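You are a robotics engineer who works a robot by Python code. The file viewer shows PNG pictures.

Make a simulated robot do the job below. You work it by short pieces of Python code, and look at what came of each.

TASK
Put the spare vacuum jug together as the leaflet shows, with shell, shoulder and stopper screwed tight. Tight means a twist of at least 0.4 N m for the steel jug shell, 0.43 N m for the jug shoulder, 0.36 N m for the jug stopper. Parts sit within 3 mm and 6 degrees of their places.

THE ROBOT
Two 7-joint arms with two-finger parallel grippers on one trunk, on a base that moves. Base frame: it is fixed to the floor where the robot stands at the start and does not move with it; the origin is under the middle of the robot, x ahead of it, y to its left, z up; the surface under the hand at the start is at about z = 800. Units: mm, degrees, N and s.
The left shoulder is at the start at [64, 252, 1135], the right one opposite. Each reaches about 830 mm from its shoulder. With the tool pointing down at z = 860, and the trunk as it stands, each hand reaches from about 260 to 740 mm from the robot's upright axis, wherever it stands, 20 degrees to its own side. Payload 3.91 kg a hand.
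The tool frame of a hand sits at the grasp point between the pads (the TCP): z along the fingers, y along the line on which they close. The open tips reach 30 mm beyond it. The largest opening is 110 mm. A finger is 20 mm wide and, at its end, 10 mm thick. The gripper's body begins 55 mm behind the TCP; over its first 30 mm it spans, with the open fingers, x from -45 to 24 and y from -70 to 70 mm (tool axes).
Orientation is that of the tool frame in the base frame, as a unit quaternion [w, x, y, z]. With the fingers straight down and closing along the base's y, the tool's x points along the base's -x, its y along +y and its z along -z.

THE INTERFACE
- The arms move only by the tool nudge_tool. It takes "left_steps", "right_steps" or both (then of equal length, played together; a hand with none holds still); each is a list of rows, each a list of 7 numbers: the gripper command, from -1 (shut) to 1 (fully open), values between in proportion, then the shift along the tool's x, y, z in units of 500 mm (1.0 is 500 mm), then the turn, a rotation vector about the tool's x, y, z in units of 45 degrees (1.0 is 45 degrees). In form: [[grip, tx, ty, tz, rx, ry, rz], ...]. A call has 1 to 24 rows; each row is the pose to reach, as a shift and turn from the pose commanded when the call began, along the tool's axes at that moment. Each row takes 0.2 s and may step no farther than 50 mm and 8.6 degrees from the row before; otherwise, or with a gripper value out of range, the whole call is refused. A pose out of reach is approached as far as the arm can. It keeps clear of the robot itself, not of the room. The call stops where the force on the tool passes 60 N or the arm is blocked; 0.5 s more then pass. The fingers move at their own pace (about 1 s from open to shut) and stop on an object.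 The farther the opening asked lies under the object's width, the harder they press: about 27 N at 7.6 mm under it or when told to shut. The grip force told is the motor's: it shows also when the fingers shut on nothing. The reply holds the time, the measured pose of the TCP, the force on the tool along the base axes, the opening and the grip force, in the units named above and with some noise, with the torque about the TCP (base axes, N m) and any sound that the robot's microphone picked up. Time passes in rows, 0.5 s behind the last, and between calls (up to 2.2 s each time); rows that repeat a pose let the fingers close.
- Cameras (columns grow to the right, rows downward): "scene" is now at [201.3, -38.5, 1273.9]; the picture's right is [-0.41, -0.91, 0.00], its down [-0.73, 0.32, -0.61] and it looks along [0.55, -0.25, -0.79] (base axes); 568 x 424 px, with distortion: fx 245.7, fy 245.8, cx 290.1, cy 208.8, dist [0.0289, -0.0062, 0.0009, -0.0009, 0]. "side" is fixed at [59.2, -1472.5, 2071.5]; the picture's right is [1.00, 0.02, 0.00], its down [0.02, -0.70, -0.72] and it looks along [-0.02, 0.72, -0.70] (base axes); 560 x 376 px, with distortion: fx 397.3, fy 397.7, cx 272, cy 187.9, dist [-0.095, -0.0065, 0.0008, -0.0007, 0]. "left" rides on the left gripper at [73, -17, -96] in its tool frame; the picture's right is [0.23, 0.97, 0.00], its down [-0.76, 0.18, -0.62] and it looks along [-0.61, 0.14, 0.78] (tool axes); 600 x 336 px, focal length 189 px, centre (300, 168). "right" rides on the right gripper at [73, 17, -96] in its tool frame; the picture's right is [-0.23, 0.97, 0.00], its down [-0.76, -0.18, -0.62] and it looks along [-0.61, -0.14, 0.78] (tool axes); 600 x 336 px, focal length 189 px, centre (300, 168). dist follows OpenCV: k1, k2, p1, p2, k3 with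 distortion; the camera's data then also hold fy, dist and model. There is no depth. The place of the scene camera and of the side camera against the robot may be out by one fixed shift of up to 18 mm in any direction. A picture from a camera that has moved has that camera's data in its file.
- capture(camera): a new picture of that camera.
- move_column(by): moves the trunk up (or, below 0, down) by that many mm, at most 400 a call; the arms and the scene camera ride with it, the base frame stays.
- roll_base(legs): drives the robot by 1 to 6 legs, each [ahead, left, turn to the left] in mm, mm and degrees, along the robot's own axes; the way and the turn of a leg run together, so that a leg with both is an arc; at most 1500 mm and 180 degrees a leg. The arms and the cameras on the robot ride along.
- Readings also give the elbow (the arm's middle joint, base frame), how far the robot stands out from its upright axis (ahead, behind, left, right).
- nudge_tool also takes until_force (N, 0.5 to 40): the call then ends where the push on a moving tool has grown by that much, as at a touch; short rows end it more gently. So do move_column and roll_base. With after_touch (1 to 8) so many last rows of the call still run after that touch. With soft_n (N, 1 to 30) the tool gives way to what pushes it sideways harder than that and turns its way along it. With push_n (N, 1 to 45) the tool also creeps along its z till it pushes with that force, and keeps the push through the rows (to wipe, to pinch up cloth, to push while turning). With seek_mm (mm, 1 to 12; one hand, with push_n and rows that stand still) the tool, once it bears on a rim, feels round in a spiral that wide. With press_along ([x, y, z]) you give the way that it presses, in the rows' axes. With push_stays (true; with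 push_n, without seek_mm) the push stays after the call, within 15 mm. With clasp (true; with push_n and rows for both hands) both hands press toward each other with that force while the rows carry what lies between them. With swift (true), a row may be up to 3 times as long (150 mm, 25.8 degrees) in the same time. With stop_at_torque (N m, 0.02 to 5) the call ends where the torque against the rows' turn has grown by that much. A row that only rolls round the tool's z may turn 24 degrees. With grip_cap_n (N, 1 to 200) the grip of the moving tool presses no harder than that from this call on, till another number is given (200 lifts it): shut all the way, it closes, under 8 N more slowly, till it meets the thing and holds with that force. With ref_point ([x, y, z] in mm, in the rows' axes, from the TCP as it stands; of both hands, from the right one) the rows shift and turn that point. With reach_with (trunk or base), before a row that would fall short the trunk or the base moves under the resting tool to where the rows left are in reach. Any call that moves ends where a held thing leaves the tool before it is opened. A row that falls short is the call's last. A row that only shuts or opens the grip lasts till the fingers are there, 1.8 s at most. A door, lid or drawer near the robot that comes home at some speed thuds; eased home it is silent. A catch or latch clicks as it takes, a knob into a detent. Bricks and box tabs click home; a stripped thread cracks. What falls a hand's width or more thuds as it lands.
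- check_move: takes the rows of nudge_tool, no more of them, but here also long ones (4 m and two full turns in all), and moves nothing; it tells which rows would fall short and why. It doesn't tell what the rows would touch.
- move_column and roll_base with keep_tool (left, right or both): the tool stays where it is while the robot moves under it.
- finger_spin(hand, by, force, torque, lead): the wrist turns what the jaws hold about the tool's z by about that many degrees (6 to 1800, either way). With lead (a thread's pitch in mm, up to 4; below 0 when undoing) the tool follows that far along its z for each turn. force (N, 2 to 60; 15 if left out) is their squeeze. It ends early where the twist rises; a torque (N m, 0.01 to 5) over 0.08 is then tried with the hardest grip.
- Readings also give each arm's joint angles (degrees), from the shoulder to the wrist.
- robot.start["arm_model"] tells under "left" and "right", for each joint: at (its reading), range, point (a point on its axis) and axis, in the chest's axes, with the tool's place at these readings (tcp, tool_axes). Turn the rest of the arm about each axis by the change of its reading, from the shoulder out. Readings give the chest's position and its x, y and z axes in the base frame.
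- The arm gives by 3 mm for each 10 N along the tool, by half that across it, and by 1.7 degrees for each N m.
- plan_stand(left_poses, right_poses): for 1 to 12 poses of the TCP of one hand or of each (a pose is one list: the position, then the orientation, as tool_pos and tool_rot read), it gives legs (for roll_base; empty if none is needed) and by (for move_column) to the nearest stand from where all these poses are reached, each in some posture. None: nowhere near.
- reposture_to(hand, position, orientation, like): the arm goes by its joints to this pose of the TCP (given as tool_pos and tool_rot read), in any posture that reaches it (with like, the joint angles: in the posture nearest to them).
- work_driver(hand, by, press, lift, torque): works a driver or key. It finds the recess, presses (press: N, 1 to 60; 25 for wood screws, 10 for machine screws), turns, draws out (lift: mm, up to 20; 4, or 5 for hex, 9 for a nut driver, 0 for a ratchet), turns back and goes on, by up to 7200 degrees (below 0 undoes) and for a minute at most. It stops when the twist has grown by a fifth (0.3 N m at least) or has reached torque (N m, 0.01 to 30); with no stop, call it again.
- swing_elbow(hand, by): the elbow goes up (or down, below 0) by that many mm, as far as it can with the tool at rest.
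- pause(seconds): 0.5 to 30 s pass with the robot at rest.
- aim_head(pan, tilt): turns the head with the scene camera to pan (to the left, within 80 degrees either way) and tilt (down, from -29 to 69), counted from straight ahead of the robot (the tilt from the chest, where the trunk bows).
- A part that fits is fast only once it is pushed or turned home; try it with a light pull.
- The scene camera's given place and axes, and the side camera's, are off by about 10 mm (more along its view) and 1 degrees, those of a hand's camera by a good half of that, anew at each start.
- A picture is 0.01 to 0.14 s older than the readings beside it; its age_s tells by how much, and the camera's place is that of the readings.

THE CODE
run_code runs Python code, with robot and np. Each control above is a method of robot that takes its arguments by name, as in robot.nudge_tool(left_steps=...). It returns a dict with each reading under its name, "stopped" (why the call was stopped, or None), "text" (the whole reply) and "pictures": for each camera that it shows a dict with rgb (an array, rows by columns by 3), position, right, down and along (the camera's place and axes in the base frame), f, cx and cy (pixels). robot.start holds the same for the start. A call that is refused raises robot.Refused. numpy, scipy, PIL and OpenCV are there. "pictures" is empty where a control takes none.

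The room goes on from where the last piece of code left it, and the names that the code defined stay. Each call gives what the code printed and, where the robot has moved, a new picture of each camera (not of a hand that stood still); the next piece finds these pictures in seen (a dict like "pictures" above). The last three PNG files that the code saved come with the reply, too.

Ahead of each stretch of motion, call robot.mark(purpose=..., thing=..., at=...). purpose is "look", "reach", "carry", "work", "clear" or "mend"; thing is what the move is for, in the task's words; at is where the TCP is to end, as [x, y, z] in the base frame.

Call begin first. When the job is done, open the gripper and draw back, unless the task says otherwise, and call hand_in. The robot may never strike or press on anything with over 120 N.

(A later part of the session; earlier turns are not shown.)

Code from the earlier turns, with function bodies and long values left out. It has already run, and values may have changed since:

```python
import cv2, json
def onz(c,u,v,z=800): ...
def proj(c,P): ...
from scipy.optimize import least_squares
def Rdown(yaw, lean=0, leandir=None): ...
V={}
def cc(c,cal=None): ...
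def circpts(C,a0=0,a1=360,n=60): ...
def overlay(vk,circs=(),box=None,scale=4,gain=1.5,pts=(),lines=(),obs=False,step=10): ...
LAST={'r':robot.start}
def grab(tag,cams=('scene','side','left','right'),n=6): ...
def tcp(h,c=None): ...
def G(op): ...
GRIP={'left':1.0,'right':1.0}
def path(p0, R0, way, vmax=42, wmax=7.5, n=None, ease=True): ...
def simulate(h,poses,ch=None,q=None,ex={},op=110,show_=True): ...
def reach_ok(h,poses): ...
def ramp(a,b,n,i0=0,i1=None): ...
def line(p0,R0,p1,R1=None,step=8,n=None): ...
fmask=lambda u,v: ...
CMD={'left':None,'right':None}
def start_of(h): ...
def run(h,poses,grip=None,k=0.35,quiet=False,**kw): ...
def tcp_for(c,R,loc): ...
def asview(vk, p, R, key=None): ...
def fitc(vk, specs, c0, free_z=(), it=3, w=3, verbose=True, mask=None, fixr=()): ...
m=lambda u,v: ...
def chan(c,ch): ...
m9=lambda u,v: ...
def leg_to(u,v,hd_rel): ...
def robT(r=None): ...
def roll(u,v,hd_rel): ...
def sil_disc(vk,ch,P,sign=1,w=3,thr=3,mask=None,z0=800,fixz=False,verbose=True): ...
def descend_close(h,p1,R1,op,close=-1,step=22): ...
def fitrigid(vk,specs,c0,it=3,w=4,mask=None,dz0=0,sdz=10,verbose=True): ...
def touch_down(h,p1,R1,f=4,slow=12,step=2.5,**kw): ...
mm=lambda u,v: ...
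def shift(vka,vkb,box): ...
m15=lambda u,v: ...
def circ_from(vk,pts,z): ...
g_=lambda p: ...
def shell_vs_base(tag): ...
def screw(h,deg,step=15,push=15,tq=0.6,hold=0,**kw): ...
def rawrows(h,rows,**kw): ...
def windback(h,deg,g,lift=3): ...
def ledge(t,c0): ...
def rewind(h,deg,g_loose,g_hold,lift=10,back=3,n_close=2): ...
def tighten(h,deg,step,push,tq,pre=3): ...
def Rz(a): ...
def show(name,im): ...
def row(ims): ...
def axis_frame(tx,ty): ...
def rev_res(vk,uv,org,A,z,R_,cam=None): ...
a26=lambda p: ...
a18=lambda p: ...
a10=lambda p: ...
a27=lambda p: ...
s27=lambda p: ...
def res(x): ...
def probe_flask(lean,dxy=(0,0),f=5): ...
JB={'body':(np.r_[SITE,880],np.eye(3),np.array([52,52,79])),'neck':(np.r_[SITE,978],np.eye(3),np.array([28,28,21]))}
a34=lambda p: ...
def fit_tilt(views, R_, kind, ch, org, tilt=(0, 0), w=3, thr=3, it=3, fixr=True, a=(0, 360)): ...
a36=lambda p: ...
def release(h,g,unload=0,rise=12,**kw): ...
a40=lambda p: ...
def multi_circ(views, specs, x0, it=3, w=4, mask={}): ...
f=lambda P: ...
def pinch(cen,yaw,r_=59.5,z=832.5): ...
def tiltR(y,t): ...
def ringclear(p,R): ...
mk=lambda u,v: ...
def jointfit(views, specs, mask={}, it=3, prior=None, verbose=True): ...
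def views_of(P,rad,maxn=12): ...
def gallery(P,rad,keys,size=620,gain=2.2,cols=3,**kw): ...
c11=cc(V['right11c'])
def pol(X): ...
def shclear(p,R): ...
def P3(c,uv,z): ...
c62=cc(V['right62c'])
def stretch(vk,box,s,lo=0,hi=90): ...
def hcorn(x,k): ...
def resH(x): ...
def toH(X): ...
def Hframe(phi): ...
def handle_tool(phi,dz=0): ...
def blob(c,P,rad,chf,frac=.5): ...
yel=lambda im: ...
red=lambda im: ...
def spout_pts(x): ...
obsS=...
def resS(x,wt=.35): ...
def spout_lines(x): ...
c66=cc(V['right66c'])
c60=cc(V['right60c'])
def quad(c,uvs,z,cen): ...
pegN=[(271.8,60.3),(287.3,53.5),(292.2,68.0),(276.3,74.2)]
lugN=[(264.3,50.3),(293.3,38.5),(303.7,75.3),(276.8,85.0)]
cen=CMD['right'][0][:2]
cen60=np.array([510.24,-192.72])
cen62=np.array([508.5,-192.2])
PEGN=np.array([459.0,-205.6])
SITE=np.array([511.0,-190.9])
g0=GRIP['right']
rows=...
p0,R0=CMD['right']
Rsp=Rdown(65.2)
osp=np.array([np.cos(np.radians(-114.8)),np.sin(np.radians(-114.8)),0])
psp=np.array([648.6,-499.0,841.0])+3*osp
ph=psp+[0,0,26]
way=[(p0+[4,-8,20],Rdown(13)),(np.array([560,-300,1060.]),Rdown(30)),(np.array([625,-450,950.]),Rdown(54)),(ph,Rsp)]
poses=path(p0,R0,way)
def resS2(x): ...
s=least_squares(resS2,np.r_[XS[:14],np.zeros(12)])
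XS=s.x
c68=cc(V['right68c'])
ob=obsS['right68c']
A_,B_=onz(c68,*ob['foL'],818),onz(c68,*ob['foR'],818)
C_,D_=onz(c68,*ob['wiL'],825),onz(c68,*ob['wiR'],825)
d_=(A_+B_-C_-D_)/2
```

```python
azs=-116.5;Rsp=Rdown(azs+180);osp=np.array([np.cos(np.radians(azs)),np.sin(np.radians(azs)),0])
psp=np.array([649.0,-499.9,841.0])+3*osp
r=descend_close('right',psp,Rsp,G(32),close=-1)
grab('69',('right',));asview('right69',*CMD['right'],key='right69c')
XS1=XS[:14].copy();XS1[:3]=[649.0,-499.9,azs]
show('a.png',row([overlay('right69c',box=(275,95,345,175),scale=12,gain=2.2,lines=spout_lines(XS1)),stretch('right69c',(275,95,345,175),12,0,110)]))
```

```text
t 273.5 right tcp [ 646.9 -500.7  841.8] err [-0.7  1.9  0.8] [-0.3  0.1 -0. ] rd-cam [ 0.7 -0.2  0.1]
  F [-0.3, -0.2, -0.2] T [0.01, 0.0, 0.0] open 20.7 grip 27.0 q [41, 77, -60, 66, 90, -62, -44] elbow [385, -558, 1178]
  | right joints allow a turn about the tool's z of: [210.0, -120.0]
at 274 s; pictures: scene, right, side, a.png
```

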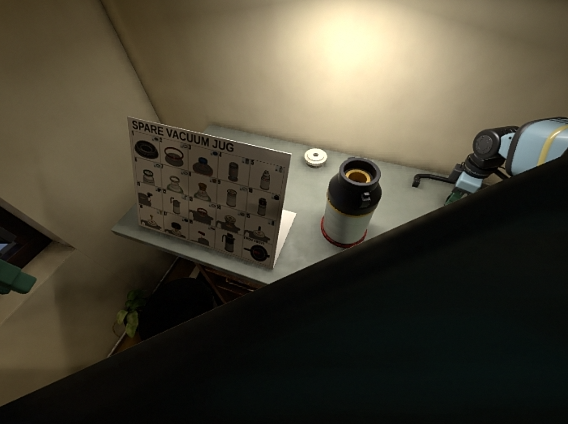

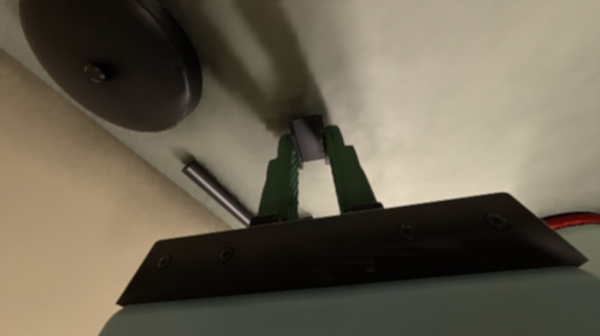

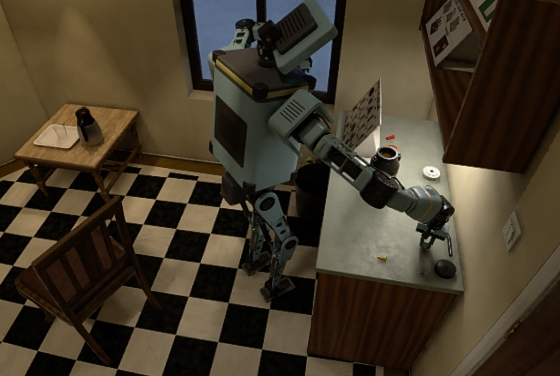

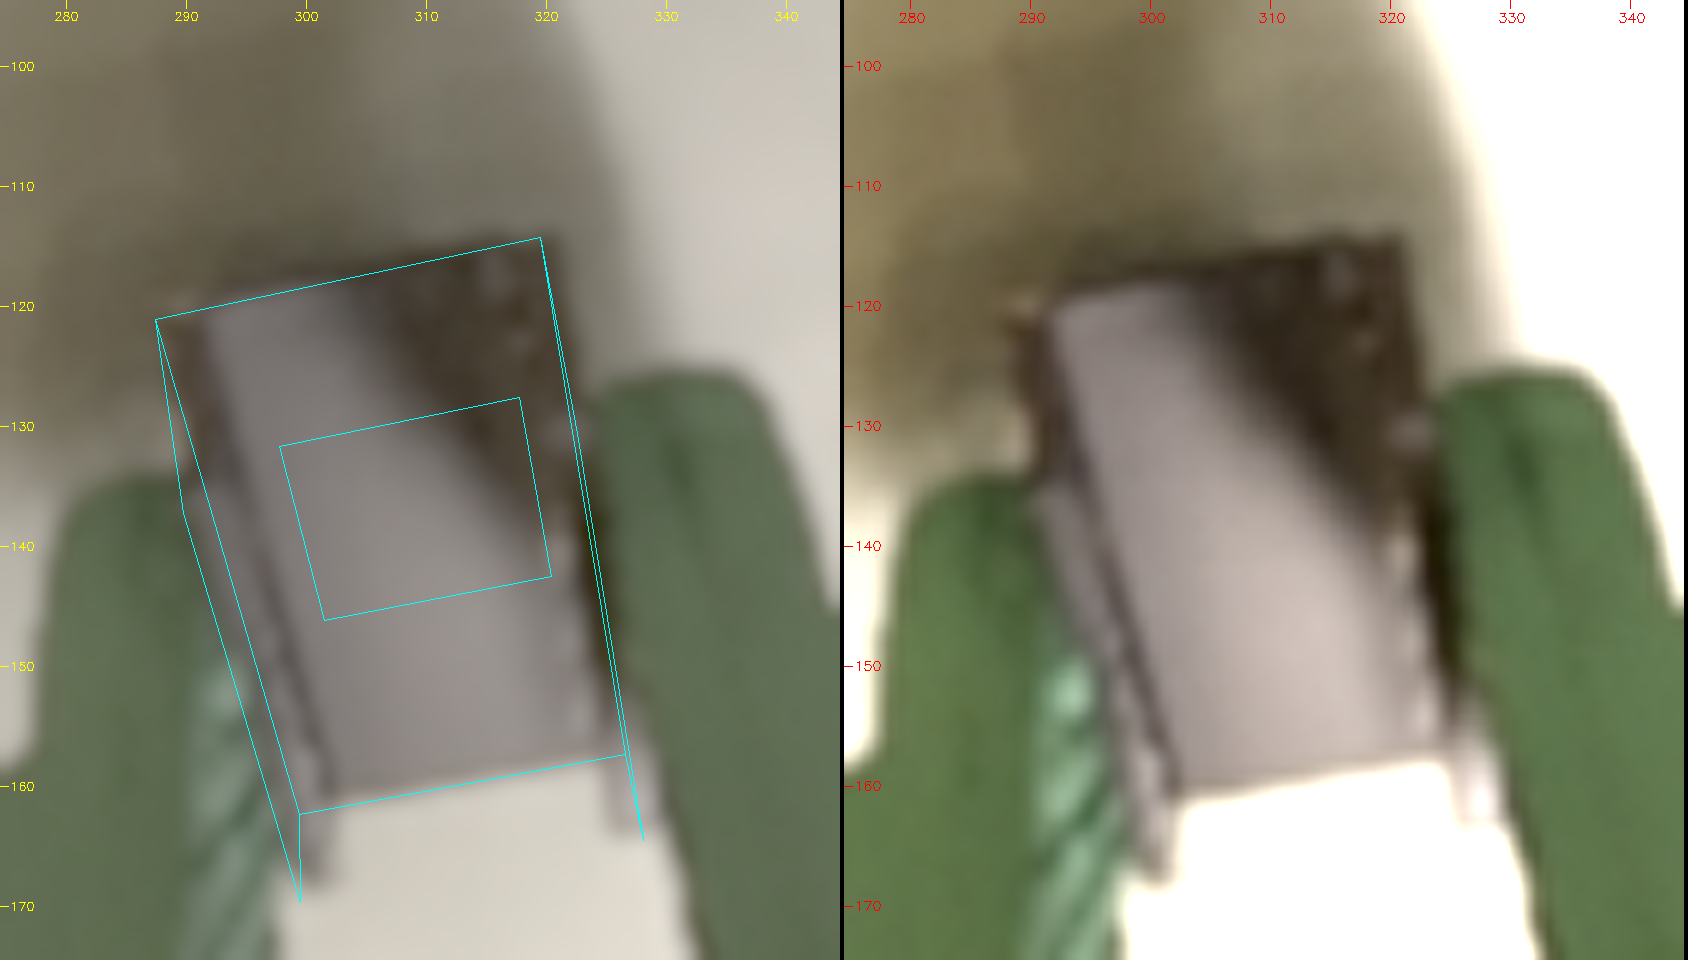

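```python
c69=cc(V['right69c']);ob69={'foL':(288.2,120.2),'foR':(321.0,114.0),'wiL':(298.9,168.6),'wiR':(329.0,163.7)}
def rs(y):
    x=XS[:14].copy();x[:3]=y;P=spout_pts(x);return np.concatenate([proj(c69,P[k][None])[0]-uv for k,uv in ob69.items()])
s=least_squares(rs,[649,-499.9,azs]);print(s.x.round(2),s.fun.round(1))
p0,R0=CMD['right'];Lsp=R0.T@(np.r_[s.x[:2],800]-p0);print(Lsp.round(2));XS1[:3]=s.x
SPL=[(R0.T@(l_-p0).T).T for l_ in spout_lines(XS1)]
Rn=Rdown(15.6);pe=tcp_for([*PEGN,1016.0],Rn,Lsp)
way=[(p0+[-4,6,45],Rdown(61)),(np.array([545,-385,1010.]),Rdown(42)),(np.array([458,-258,1072.]),Rdown(22)),(pe+[-2,-5,10],Rn),(pe,Rn)]
poses=path(p0,R0,way)
simulate('right',poses,ex=JB,op=21)
print([ (round(np.linalg.norm(p[:2]-SITE)),round(p[2]-41)) for p,R in poses])
robot.mark(purpose='carry',thing='spout onto the narrow peg of the shoulder',at=[float(x) for x in pe-[0,0,17]])
if reach_ok('right',poses):
    run('right',poses)
    grab('70',('right','scene'));asview('right70',*CMD['right'],key='right70c')
    pc,Rc=CMD['right'];print(pc+Rc@Lsp)
    def rect(cen,az,ra,rt,z):
        R=Rz(az);return np.array([np.r_[cen,z]+R@[sa*ra/2,st*rt/2,0] for sa,st in ((1,1),(1,-1),(-1,-1),(-1,1),(1,1))])
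    uN=np.array([np.cos(np.radians(195.7)),np.sin(np.radians(195.7))])
    show('a.png',row([overlay('right70c',[(*SITE,1025.4,42.6),(*SITE,1025.4,34.2),(*SITE,1002.5,19.7)],box=(235,85,385,225),scale=7,gain=2.2,lines=[rect(SITE+52.7*uN,195.7,19,17.2,998.9)]+[pc+l_@Rc.T for l_ in SPL[1:]]),overlay('scene70',box=(340,160,400,220),scale=13,gain=2)]))
```

```text
[ 648.47 -500.16 -117.47] [ 0.2 -0.3 -0.3 -0.4  0.7  0.3 -0.7  0.5]
[-2.08 -0.23 41.33]
rows 13 end q [  59.   66.  -45.  129.   83. -105.   74.] elbow [ 425. -503. 1172.] {'leaflet': (102, 12), 'cabinet': (59, 5), 'wall': (56, 0), 'counter': (35, 0), 'body': (57, 12), 'neck': (1, 12)}
[(337, 824), (325, 863), (301, 894), (272, 919), (241, 941), (210, 961), (180, 980), (152, 999), (127, 1016), (102, 1028), (75, 1031), (60, 1027), (56, 1016)]
t 276.5 right tcp [ 456.  -207.3 1058.7] err [-0.9 -1.4  1.4] [ 0.2 -0.1  0.1] rd-cam [-1.5  0.7 -1.7]
  F [0.7, 0.1, 1.8] T [-0.04, 0.02, -0.02] open 20.7 grip 26.6 q [62, 67, -50, 129, 83, -103, 74] elbow [424, -507, 1183]
  | right joints allow a turn about the tool's z of: [100.0, -240.0]
[ 458.68621277 -206.01844788 1016.48092755]
at 276 s; pictures: scene, right, side, a.png
```

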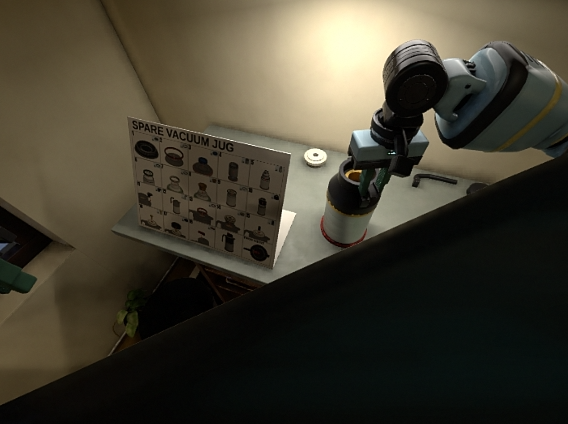

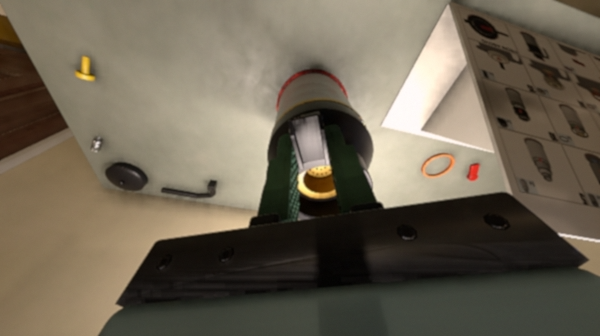

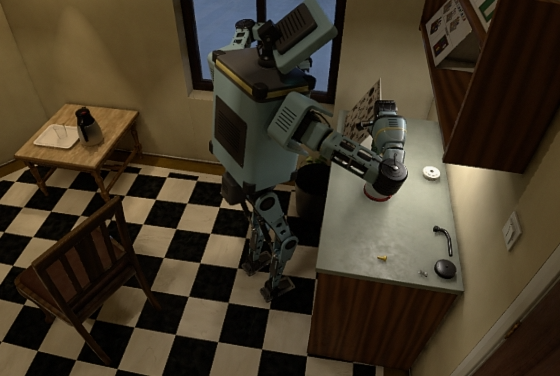

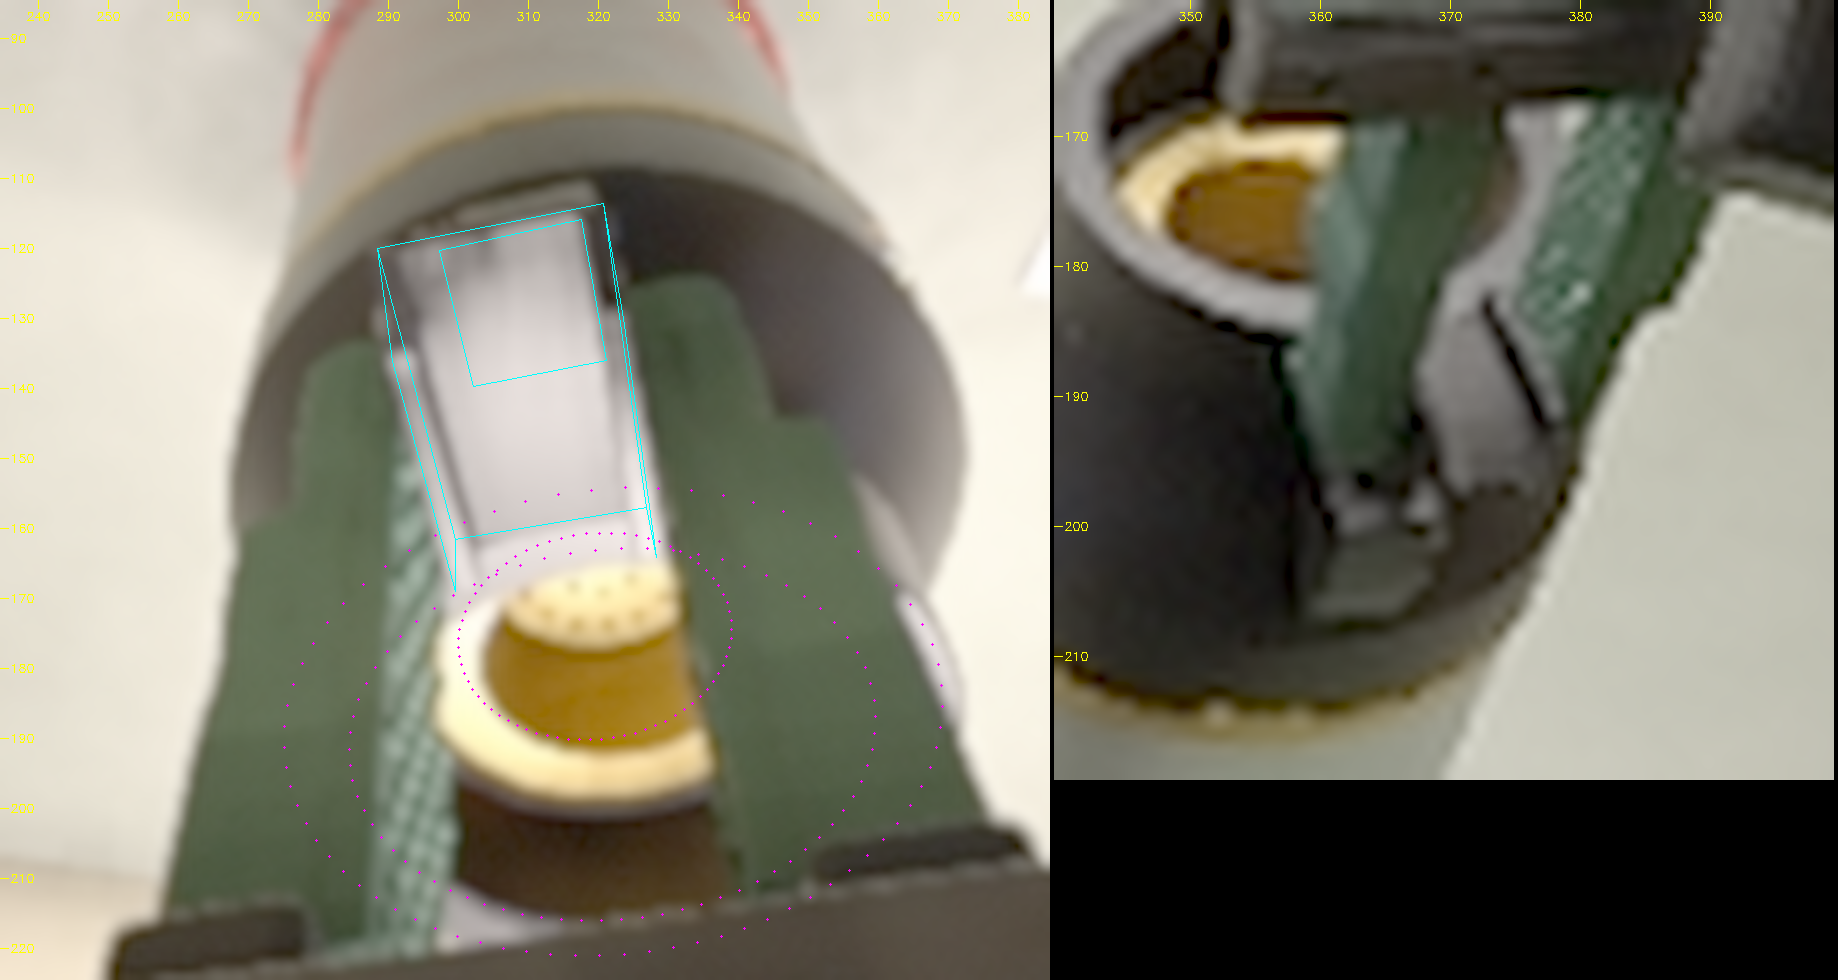

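```python
x67=fitrigid('right67c',[[1002.5,19.72,'+','R',(-70,90),3]],SITE,sdz=.01)
x70=fitrigid('right70c',[[1002.5,19.72,'+','R',(-65,50),3],[1025.4,34.0,'+','g',(175,215),2]],SITE+[0,2.5],sdz=.5,w=3)
print(shift('scene66','scene70',(320,215,375,250)))
def stretch2(vk,box,s,lo,hi,**kw):
    im=stretch(vk,box,s,lo,hi);c=cc(V[vk]);f=lambda uv:((np.array(uv)-box[:2]+.5)*s-.5)
    for ln in kw.get('lines',()): cv2.polylines(im,[np.round(f(proj(c,ln))).astype(np.int32)],False,(0,255,255),1)
    for C in kw.get('circs',()):
        for p in f(proj(c,circpts(C,n=90))): cv2.circle(im,(int(round(p[0])),int(round(p[1]))),1,(255,0,255),-1)
    return im
S70=x70[:2]-[0.4,-0.1]
def lugbox(cen,az,wt,zt=998.9,zb=983):
    u_=np.array([np.cos(np.radians(az)),np.sin(np.radians(az))]);a_=rect(cen+52.7*u_,az,19,wt,zt);b_=a_[:2].copy();b_[:,2]=zb
    return [a_,np.array([a_[0],b_[0],b_[1],a_[1]])]
show('a.png',row([stretch2('right70c',(260,90,380,200),8,0,120,lines=lugbox(S70,195.7,17.2),circs=[(*S70,1025.4,42.6),(*S70,966,59)]),stretch2('right67c',(240,20,380,130),6,0,80,lines=lugbox(x67[:2]-[0.8,-0.2],195.7,17.2))]))
```

```text
right67c centre [ 513.98 -186.14] dz 0.0 n [60] mean res [0.02] rms 0.1
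right70c centre [ 501.57 -189.87] dz 12.1 n [57, 39] mean res [0.05, 0.01] rms 2.51
[-1.35 -0.41]
at 276 s; pictures: a.png
```

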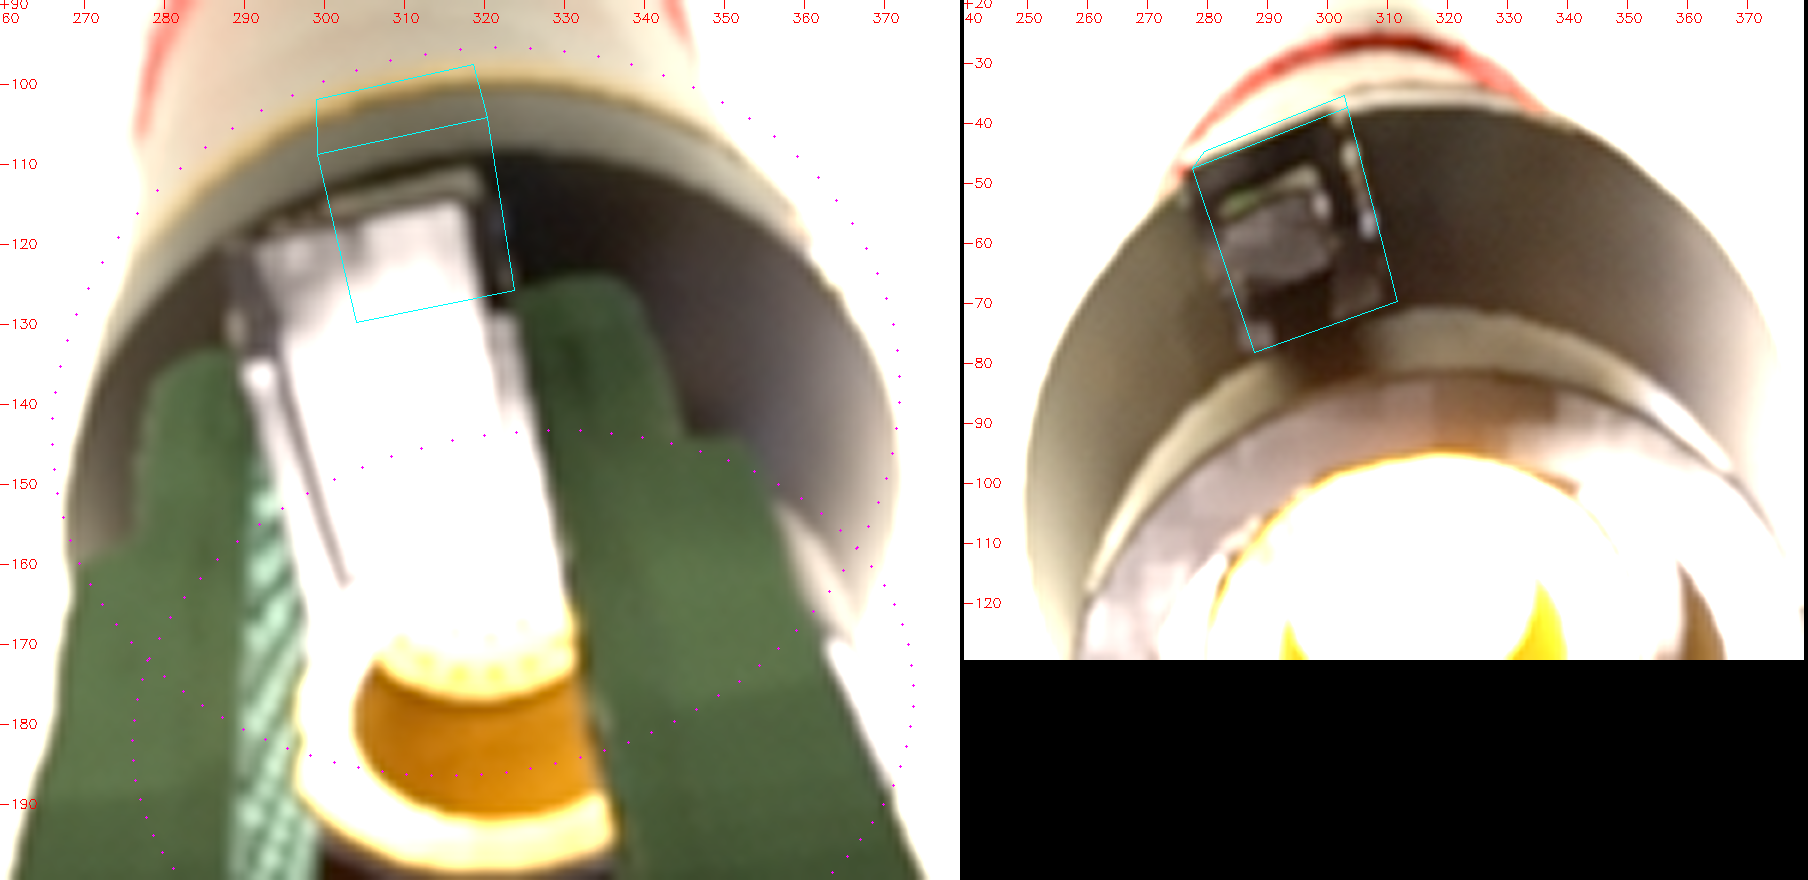

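```python
c67=cc(V['right67c']);c70=cc(V['right70c'])
# skirt/cone edge (z,r) from the close view, then the centre in the hover view
xk=multi_circ(['right66c'],[('+','lg',3,(110,165),2,3),('+','lg',3,(225,285),2,3)],[510.9,-190.9,964,60])
xs70=fitrigid('right70c',[[1002.5,19.72,'+','R',(-68,22),3]],[513,-188],sdz=.01,w=3)
for z in (962,966,970):
    xk=multi_circ(['right66c'],[('+','lg',3,(100,165),float(z),2),('+','lg',3,(225,285),float(z),2)],[510.9,-190.9,60])
    xk67=fitrigid('right67c',[[z,xk[2],'+','lg',(100,165),2],[z,xk[2],'+','lg',(225,285),2]],[513,-186],sdz=.01)
    xk70=fitrigid('right70c',[[z,xk[2],'+','lg',(92,130),2],[z,xk[2],'+','lg',(258,285),2],[z,xk[2],'+','lg',(150,235),2]],[513,-188],sdz=.01)
S70=xk70[:2]
show('a.png',row([stretch2('right70c',(260,90,380,200),8,0,140,lines=lugbox(S70,195.7,17.2),circs=[(*S70,1025.4,42.6),(*S70,970,xk[2]),(*xs70[:2],1002.5,19.72)]),stretch('right67c',(270,30,320,85),16,0,70)]))
```

```text
[ 513.   -190.34  965.53   61.37] [59, 59] [0.11, 0.0] 0.33
right70c centre [ 514.23 -187.54] dz 0.0 n [60] mean res [0.0] rms 0.05
[ 514.63 -190.2    62.75] [60, 59] [0.09, 0.0] 0.32
right67c centre [ 516.52 -185.53] dz -0.0 n [60, 60] mean res [0.08, -0.03] rms 0.31
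right70c centre [ 510.07 -187.24] dz -0.0 n [18, 32, 59] mean res [-1.01, -0.68, -0.12] rms 0.77
[ 512.79 -190.35   61.19] [60, 59] [0.09, 0.0] 0.32
right67c centre [ 514.56 -185.83] dz 0.0 n [60, 60] mean res [0.11, 0.03] rms 0.3
right70c centre [ 515.71 -187.19] dz -0.0 n [60, 57, 60] mean res [-0.13, -0.19, 0.12] rms 0.37
[ 510.94 -190.5    59.62] [60, 59] [0.09, 0.0] 0.32
right67c centre [ 512.63 -186.13] dz 0.0 n [60, 60] mean res [0.14, 0.08] rms 0.33
right70c centre [ 512.59 -187.87] dz -0.0 n [60, 56, 60] mean res [-0.04, -0.05, 0.09] rms 0.31
at 276 s; pictures: a.png
```

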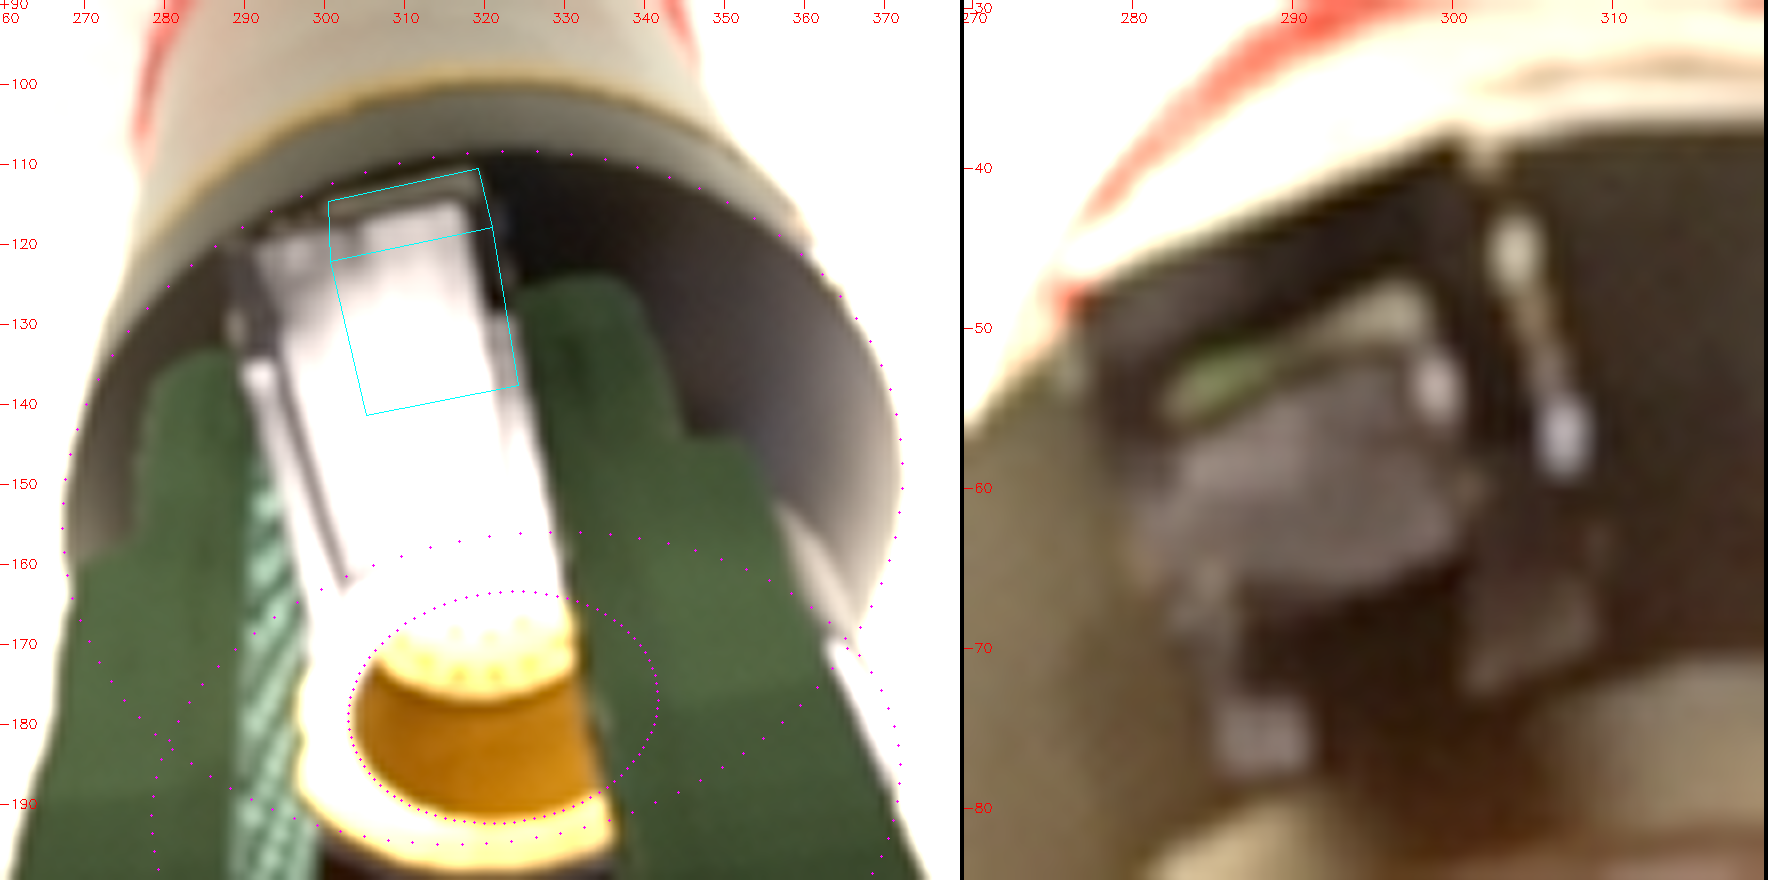

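```python
m=(onz(c67,276.3,48.3,998.9)+onz(c67,300.9,37.6,998.9))[:2]/2-[512.63,-186.13];print(np.linalg.norm(m),np.degrees(np.arctan2(m[1],m[0])))
azN=196.3;SITE=np.array([512.7,-187.9]);uN=np.array([np.cos(np.radians(azN)),np.sin(np.radians(azN))]);PEGN=SITE+54.3*uN
Rn=Rdown(azN-180);pe=tcp_for([*PEGN,1014.5],Rn,Lsp);print(pe-pc)
poses=[((pc+pe)/2+[0,0,.5],Rn),(pe,Rn)]+line(pe,Rn,pe-[0,0,19],step=2.2)
r=run('right',poses,until_force=5)
grab('71',('right','scene'));asview('right71',*CMD['right'],key='right71c')
pc,Rc=CMD['right'];print('block bottom',pc+Rc@Lsp)
xk71=fitrigid('right71c',[[970,59.62,'+','lg',(92,130),2],[970,59.62,'+','lg',(258,285),2],[970,59.62,'+','lg',(150,235),2]],SITE,sdz=.01)
show('a.png',row([stretch2('right71c',(260,90,380,200),8,0,160,lines=lugbox(xk71[:2],azN,17.2)+[pc+l_@Rc.T for l_ in SPL[1:]],circs=[(*xk71[:2],970,59.62)]),overlay('scene71',box=(340,160,400,220),scale=13,gain=2)]))
```

```text
61.73578675089504 -163.203603886357
[ 1.91756227  2.90791237 -1.97959818]
t 277.6 right tcp [ 457.  -204.4 1057. ] err [-1.5 -0.9 20.2] [ 0.1 -0.1 -0.2] rd-cam [ 0.8  0.2 -0.1]
  F [0.3, 0.8, 0.1] T [-0.03, 0.02, 0.03] open 20.7 grip 26.9 q [62, 67, -50, 129, 83, -103, 74] elbow [428, -506, 1180]
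  | right joints allow a turn about the tool's z of: [100.0, -240.0]
  | stopped in row 3 (right hand): the force on the tool changed by as much as was asked; the commanded pose now lies on the row's line, as far along as the tool got
block bottom [ 459.76760868 -204.37606505 1015.76632923]
right71c centre [ 511.95 -188.12] dz -0.0 n [60, 60, 60] mean res [-0.11, -0.19, 0.1] rms 0.22
at 278 s; pictures: scene, side, a.png
```

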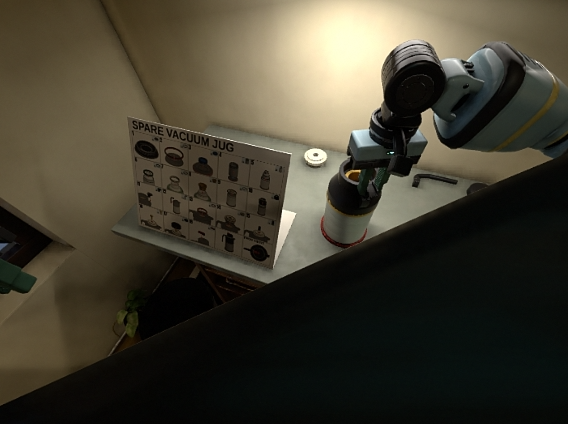

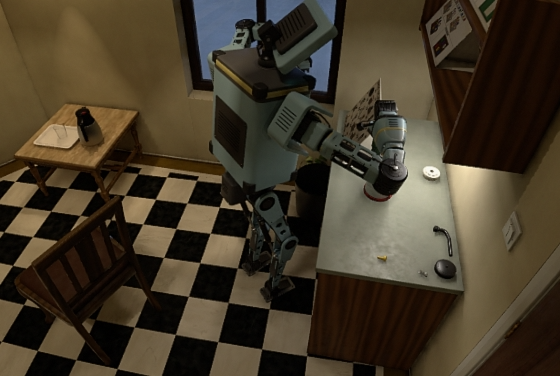

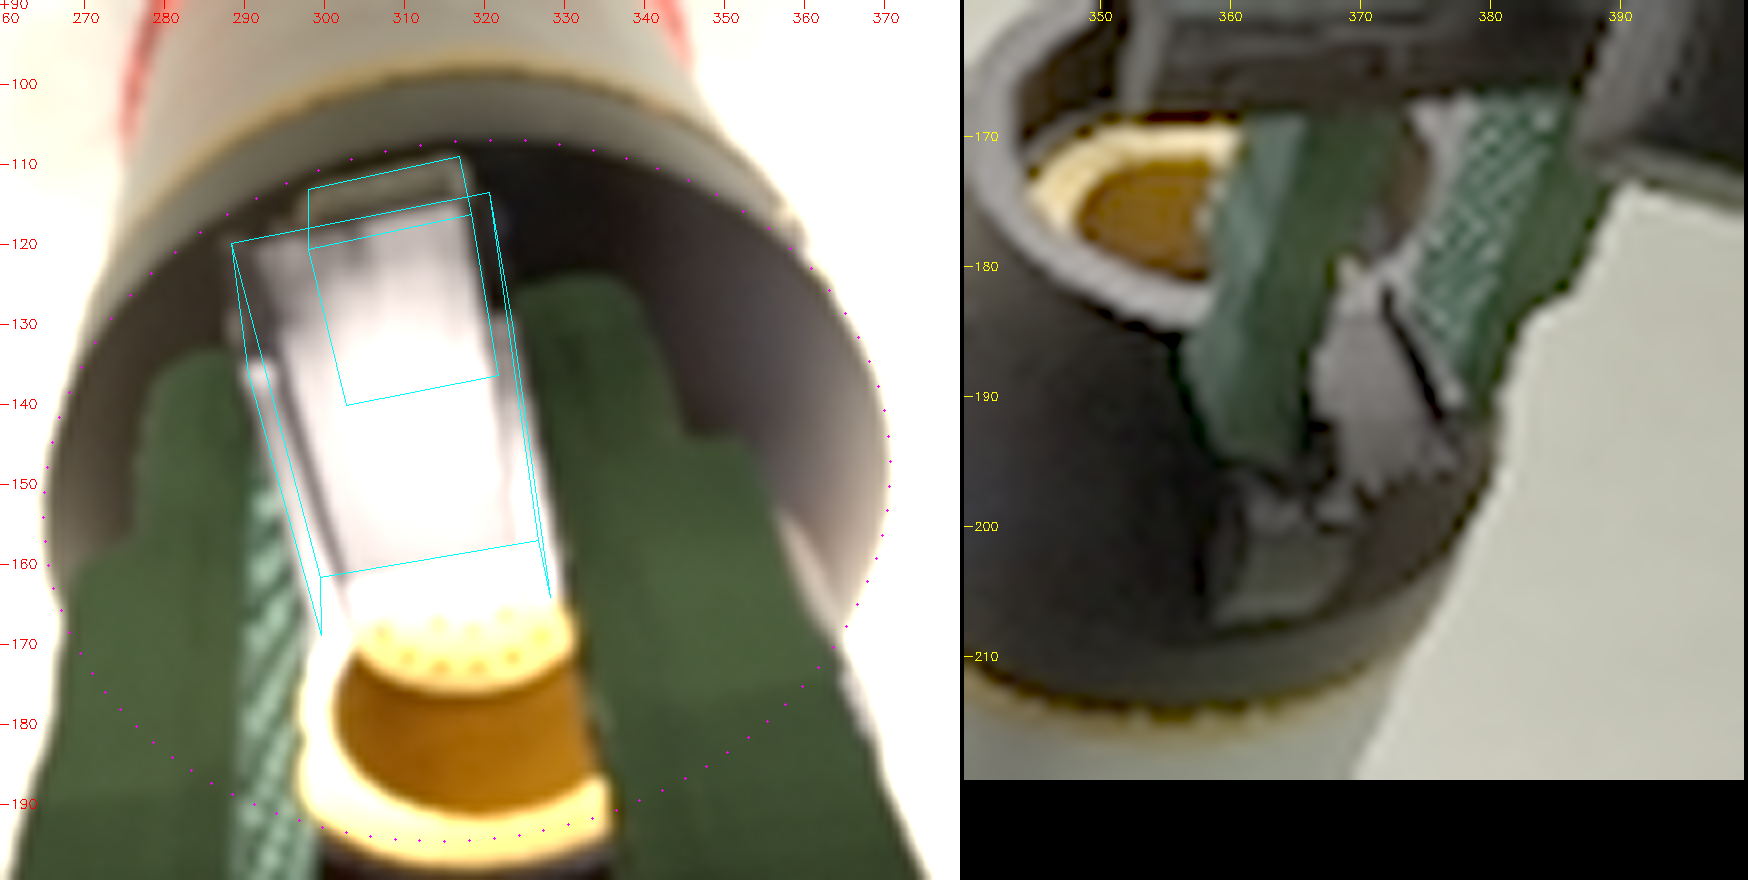

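```python
x11=multi_circ(['right11c'],[('+','g',5,(-150,20),876.5,2),('-','g',5,(-150,-75),876.5,3)],[530.5,-463.5,34.2,42.6],w=6)
pg11=[(434.8,65.3),(449.8,62.5),(442.3,93.5),(428.3,95.2)]
for z in (860,862,864,866):
    X=np.array([onz(c11,u,v,z)[:2] for u,v in pg11]);d=X.mean(0)-x11[:2];print(z,np.linalg.norm(d).round(2),np.degrees(np.arctan2(d[1],d[0])).round(1),np.linalg.norm(X[0]-X[3]).round(1),np.linalg.norm(X[0]-X[1]).round(1))
for z in (848,850,852,854):
    X=np.array([onz(c11,u,v,z)[:2] for u,v in [(415.6,55),(408.6,97)]]);d=X.mean(0)-x11[:2];print('lug',z,np.linalg.norm(d).round(2),np.degrees(np.arctan2(d[1],d[0])).round(1),np.linalg.norm(X[0]-X[1]).round(1))
# neck top height now, from the hover view against the close view
for z in (1023.5,1025.5,1027.5):
    a_=multi_circ(['right64c'],[('-','g',3,(-90,30),z,2)],[510,-191.5,42.6])
print(LAST['r']['text'][-600:])
show('a.png',row([stretch2('right71c',(280,140,380,215),9,60,255,circs=[(*xk71[:2],1025.5,42.6),(*xk71[:2],1025.5,34.2)]),stretch2('right11c',(440,0,600,150),5,0,255,circs=[(*x11[:2],876.5,x11[2]),(*x11[:2],876.5,x11[3])])]))
```

```text
[ 532.13 -463.15   35.66   43.86] [58, 50] [-0.0, 0.0] 0.14
860 53.24 -96.8 16.2 7.7
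862 54.52 -97.6 15.9 7.5
864 55.81 -98.3 15.6 7.4
866 57.11 -99.0 15.3 7.3
lug 848 62.38 -97.1 24.5
lug 850 63.4 -97.7 24.1
lug 852 64.42 -98.3 23.7
lug 854 65.46 -98.8 23.3
[ 507.86 -192.24   43.56] [43] [0.07] 0.61
[ 512.71 -193.61   39.47] [47] [-0.2] 0.72
[ 512.64 -193.98   39.34] [56] [0.16] 0.79
6.9, -49.7, 128.6, 83.1, -103.0, 73.7]
right_elbow: [428.1, -505.5, 1179.8]
right joints allow a turn about the tool's z of: [100.0, -240.0]
trunk travel left (down, up): [-508.0, 6.0]
robot x, y, heading: [6.5, -126.7, 34.2]
stands out: [406.0, 280.0, 574.0, 625.0]
chest position: [-7.1, -133.9, 1257.8]
chest axes: [[0.8208, 0.5515, -0.1488], [-0.5577, 0.83, 0.0], [0.1235, 0.083, 0.9889]]
head pan, tilt: [-25.1, 52.0]
stops so far: 1
stopped in row 3 (right hand): the force on the tool changed by as much as was asked; the commanded pose now lies on the row's line, as far along as the tool got
at 278 s; pictures: a.png
```

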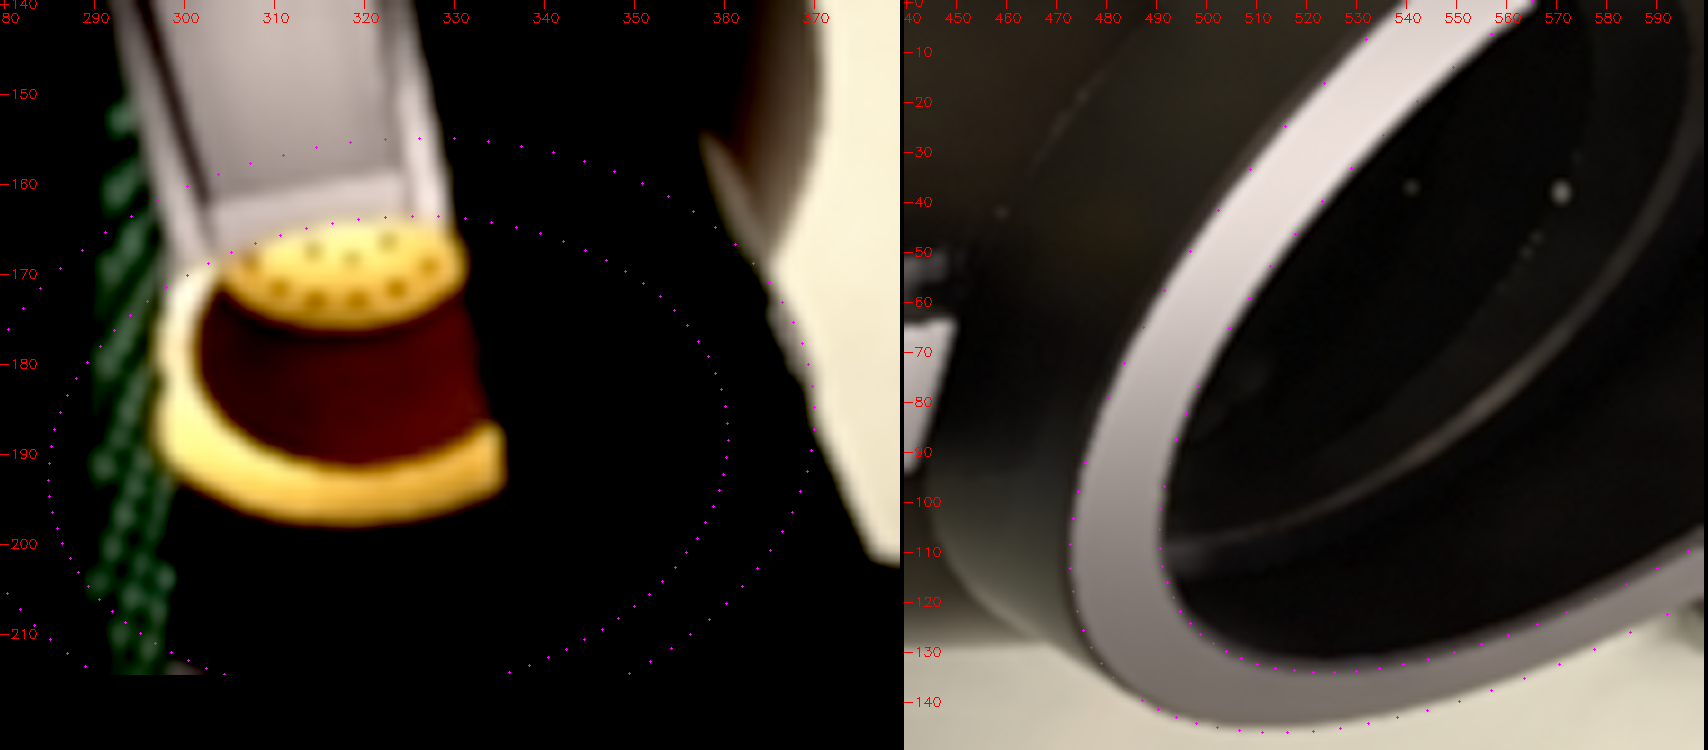

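```python
def toolpose(vk):
    c=V[vk];return tcp(c['name'],c)
def fing_lines(vk,op):
    p,R=toolpose(vk);L=[]
    for sg in (1,-1):
        y=sg*op/2;L.append(p+np.array([[10,y,0],[10,y,30],[-10,y,30],[-10,y,0]])@R.T);L.append(p+np.array([[10,y,30],[10,y+sg*10,30],[10,y+sg*10,2]])@R.T)
    return L
ims=[]
for vk,op in (('right57c',100.4),('right44c',68.2),('right68c',34.1)):
    c=cc(V[vk]);L=fing_lines(vk,op);r_=[]
    for l_ in (L[2],L[0]):
        m=proj(c,l_[1:3]).mean(0).astype(int);r_.append(overlay(vk,box=(m[0]-22,m[1]-24,m[0]+22,m[1]+24),scale=13,gain=1.5,lines=L))
    ims.append(np.vstack(r_))
show('a.png',row(ims))
```

```text
at 278 s; pictures: a.png
```

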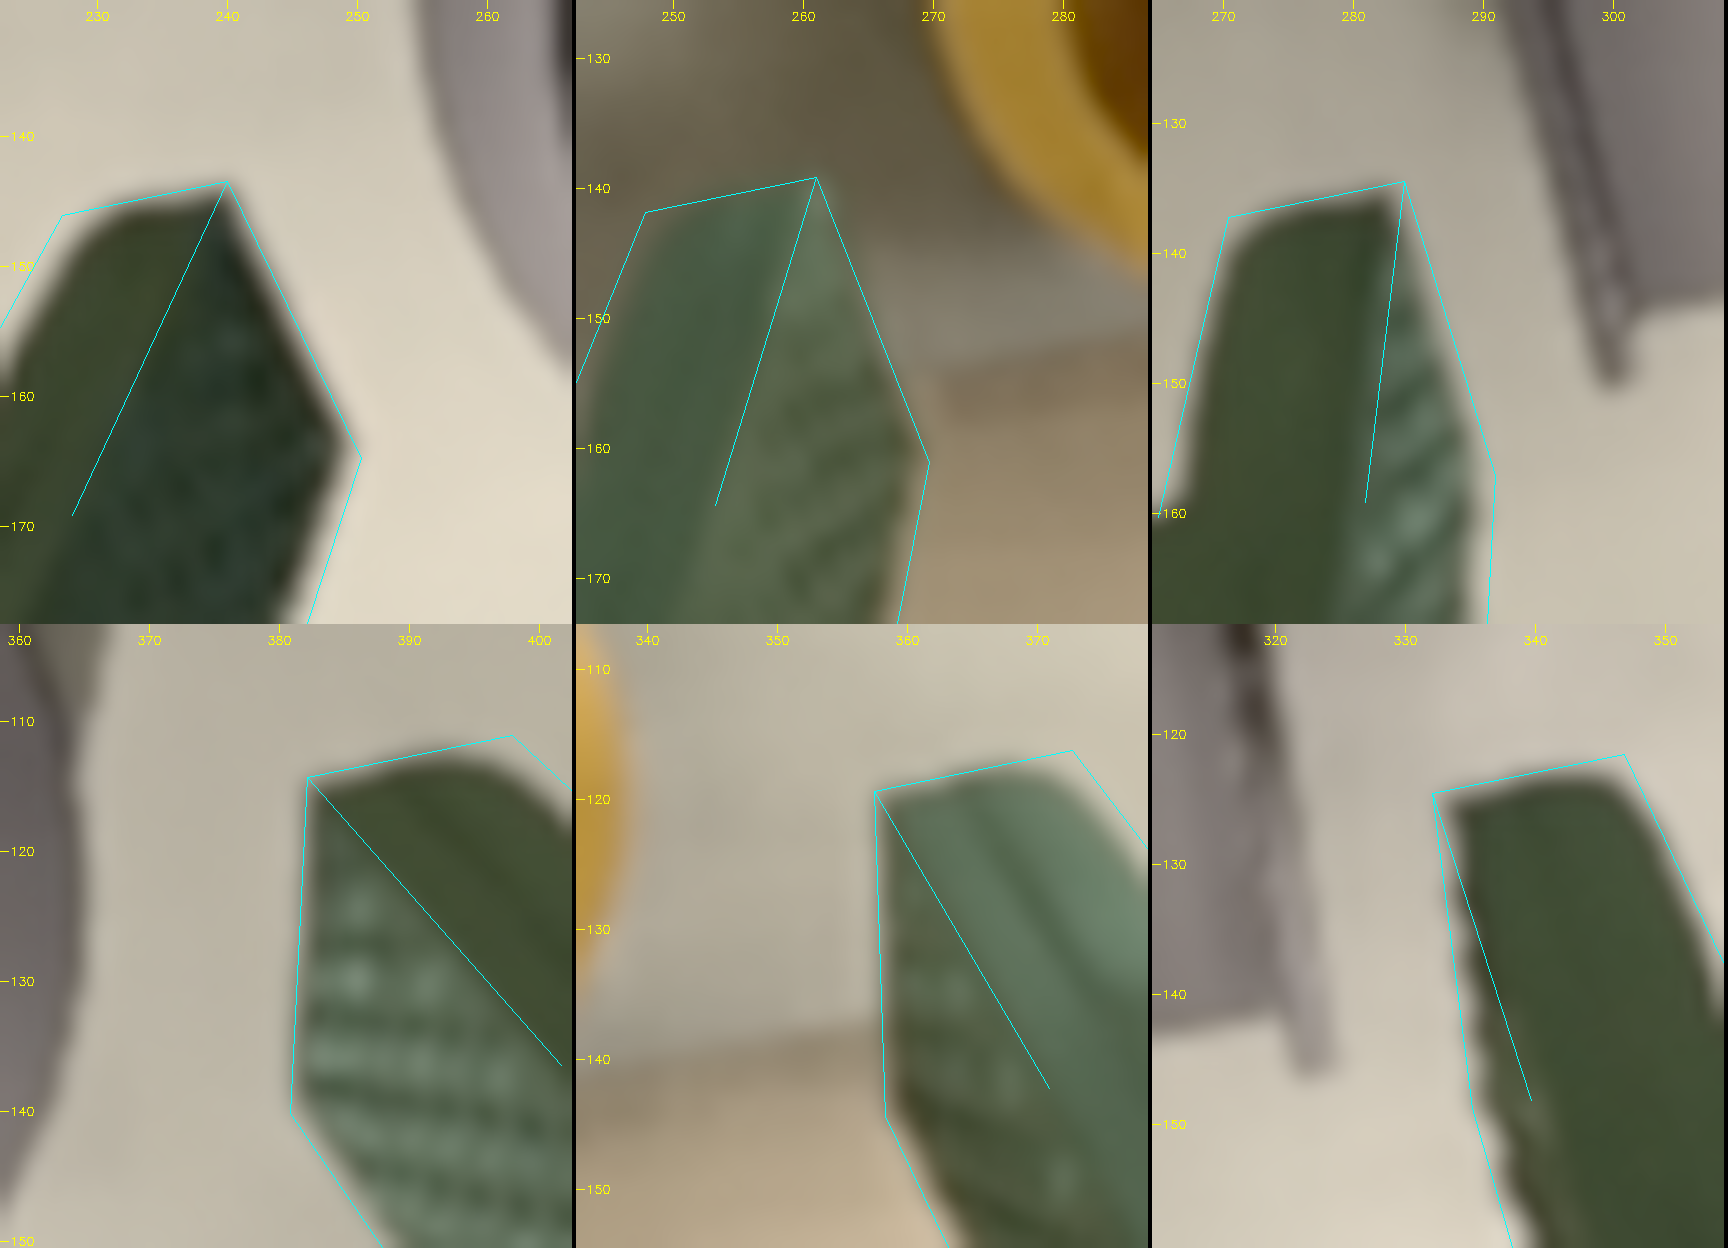

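```python
xs71=fitrigid('right71c',[[1002.5,19.72,'+','R',(-68,22),3]],[513,-188],sdz=.01,w=3)
print(shift('scene70','scene71',(320,215,375,250)))
pe=pc-np.r_[uN,0]*0.6
poses=[(pe+[0,0,-0.5],Rn)]+line(pe+[0,0,-0.5],Rn,pe-[0,0,19],step=1.9)
r=run('right',poses,until_force=7)
grab('72',('right','scene'));asview('right72',*CMD['right'],key='right72c')
pc,Rc=CMD['right'];print('block bottom',pc+Rc@Lsp)
xs72=fitrigid('right72c',[[1002.5,19.72,'+','R',(-68,22),3]],[513,-188],sdz=.01,w=3)
show('a.png',row([stretch2('right72c',(260,90,380,200),8,0,160,lines=lugbox(xs72[:2],azN,17.2,1002.5,985)+[pc+l_@Rc.T for l_ in SPL[1:]]),overlay('scene72',box=(340,160,400,220),scale=13,gain=2)]))
```

```text
right71c centre [ 513.48 -187.73] dz 0.0 n [60] mean res [0.0] rms 0.06
[0.16 0.15]
t 280.2 right tcp [ 460.1 -204.3 1046.7] err [1.8 0.3 8.6] [ 0.   0.  -0.1] rd-cam [-2.5  1.2  0.4]
  F [0.3, 0.2, 0.2] T [-0.18, 0.13, 0.01] open 20.7 grip 27.0 q [61, 67, -50, 128, 82, -102, 73] elbow [425, -507, 1177]
  | right joints allow a turn about the tool's z of: [100.0, -240.0]
  | heard: snap
  | stopped in row 11 (right hand): the force on the tool changed by as much as was asked; the commanded pose now lies on the row's line, as far along as the tool got
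block bottom [ 460.34349186 -204.20766502 1005.36882923]
right72c centre [ 514.46 -187.84] dz 0.0 n [60] mean res [0.0] rms 0.08
at 280 s; pictures: scene, right, side, a.png
```

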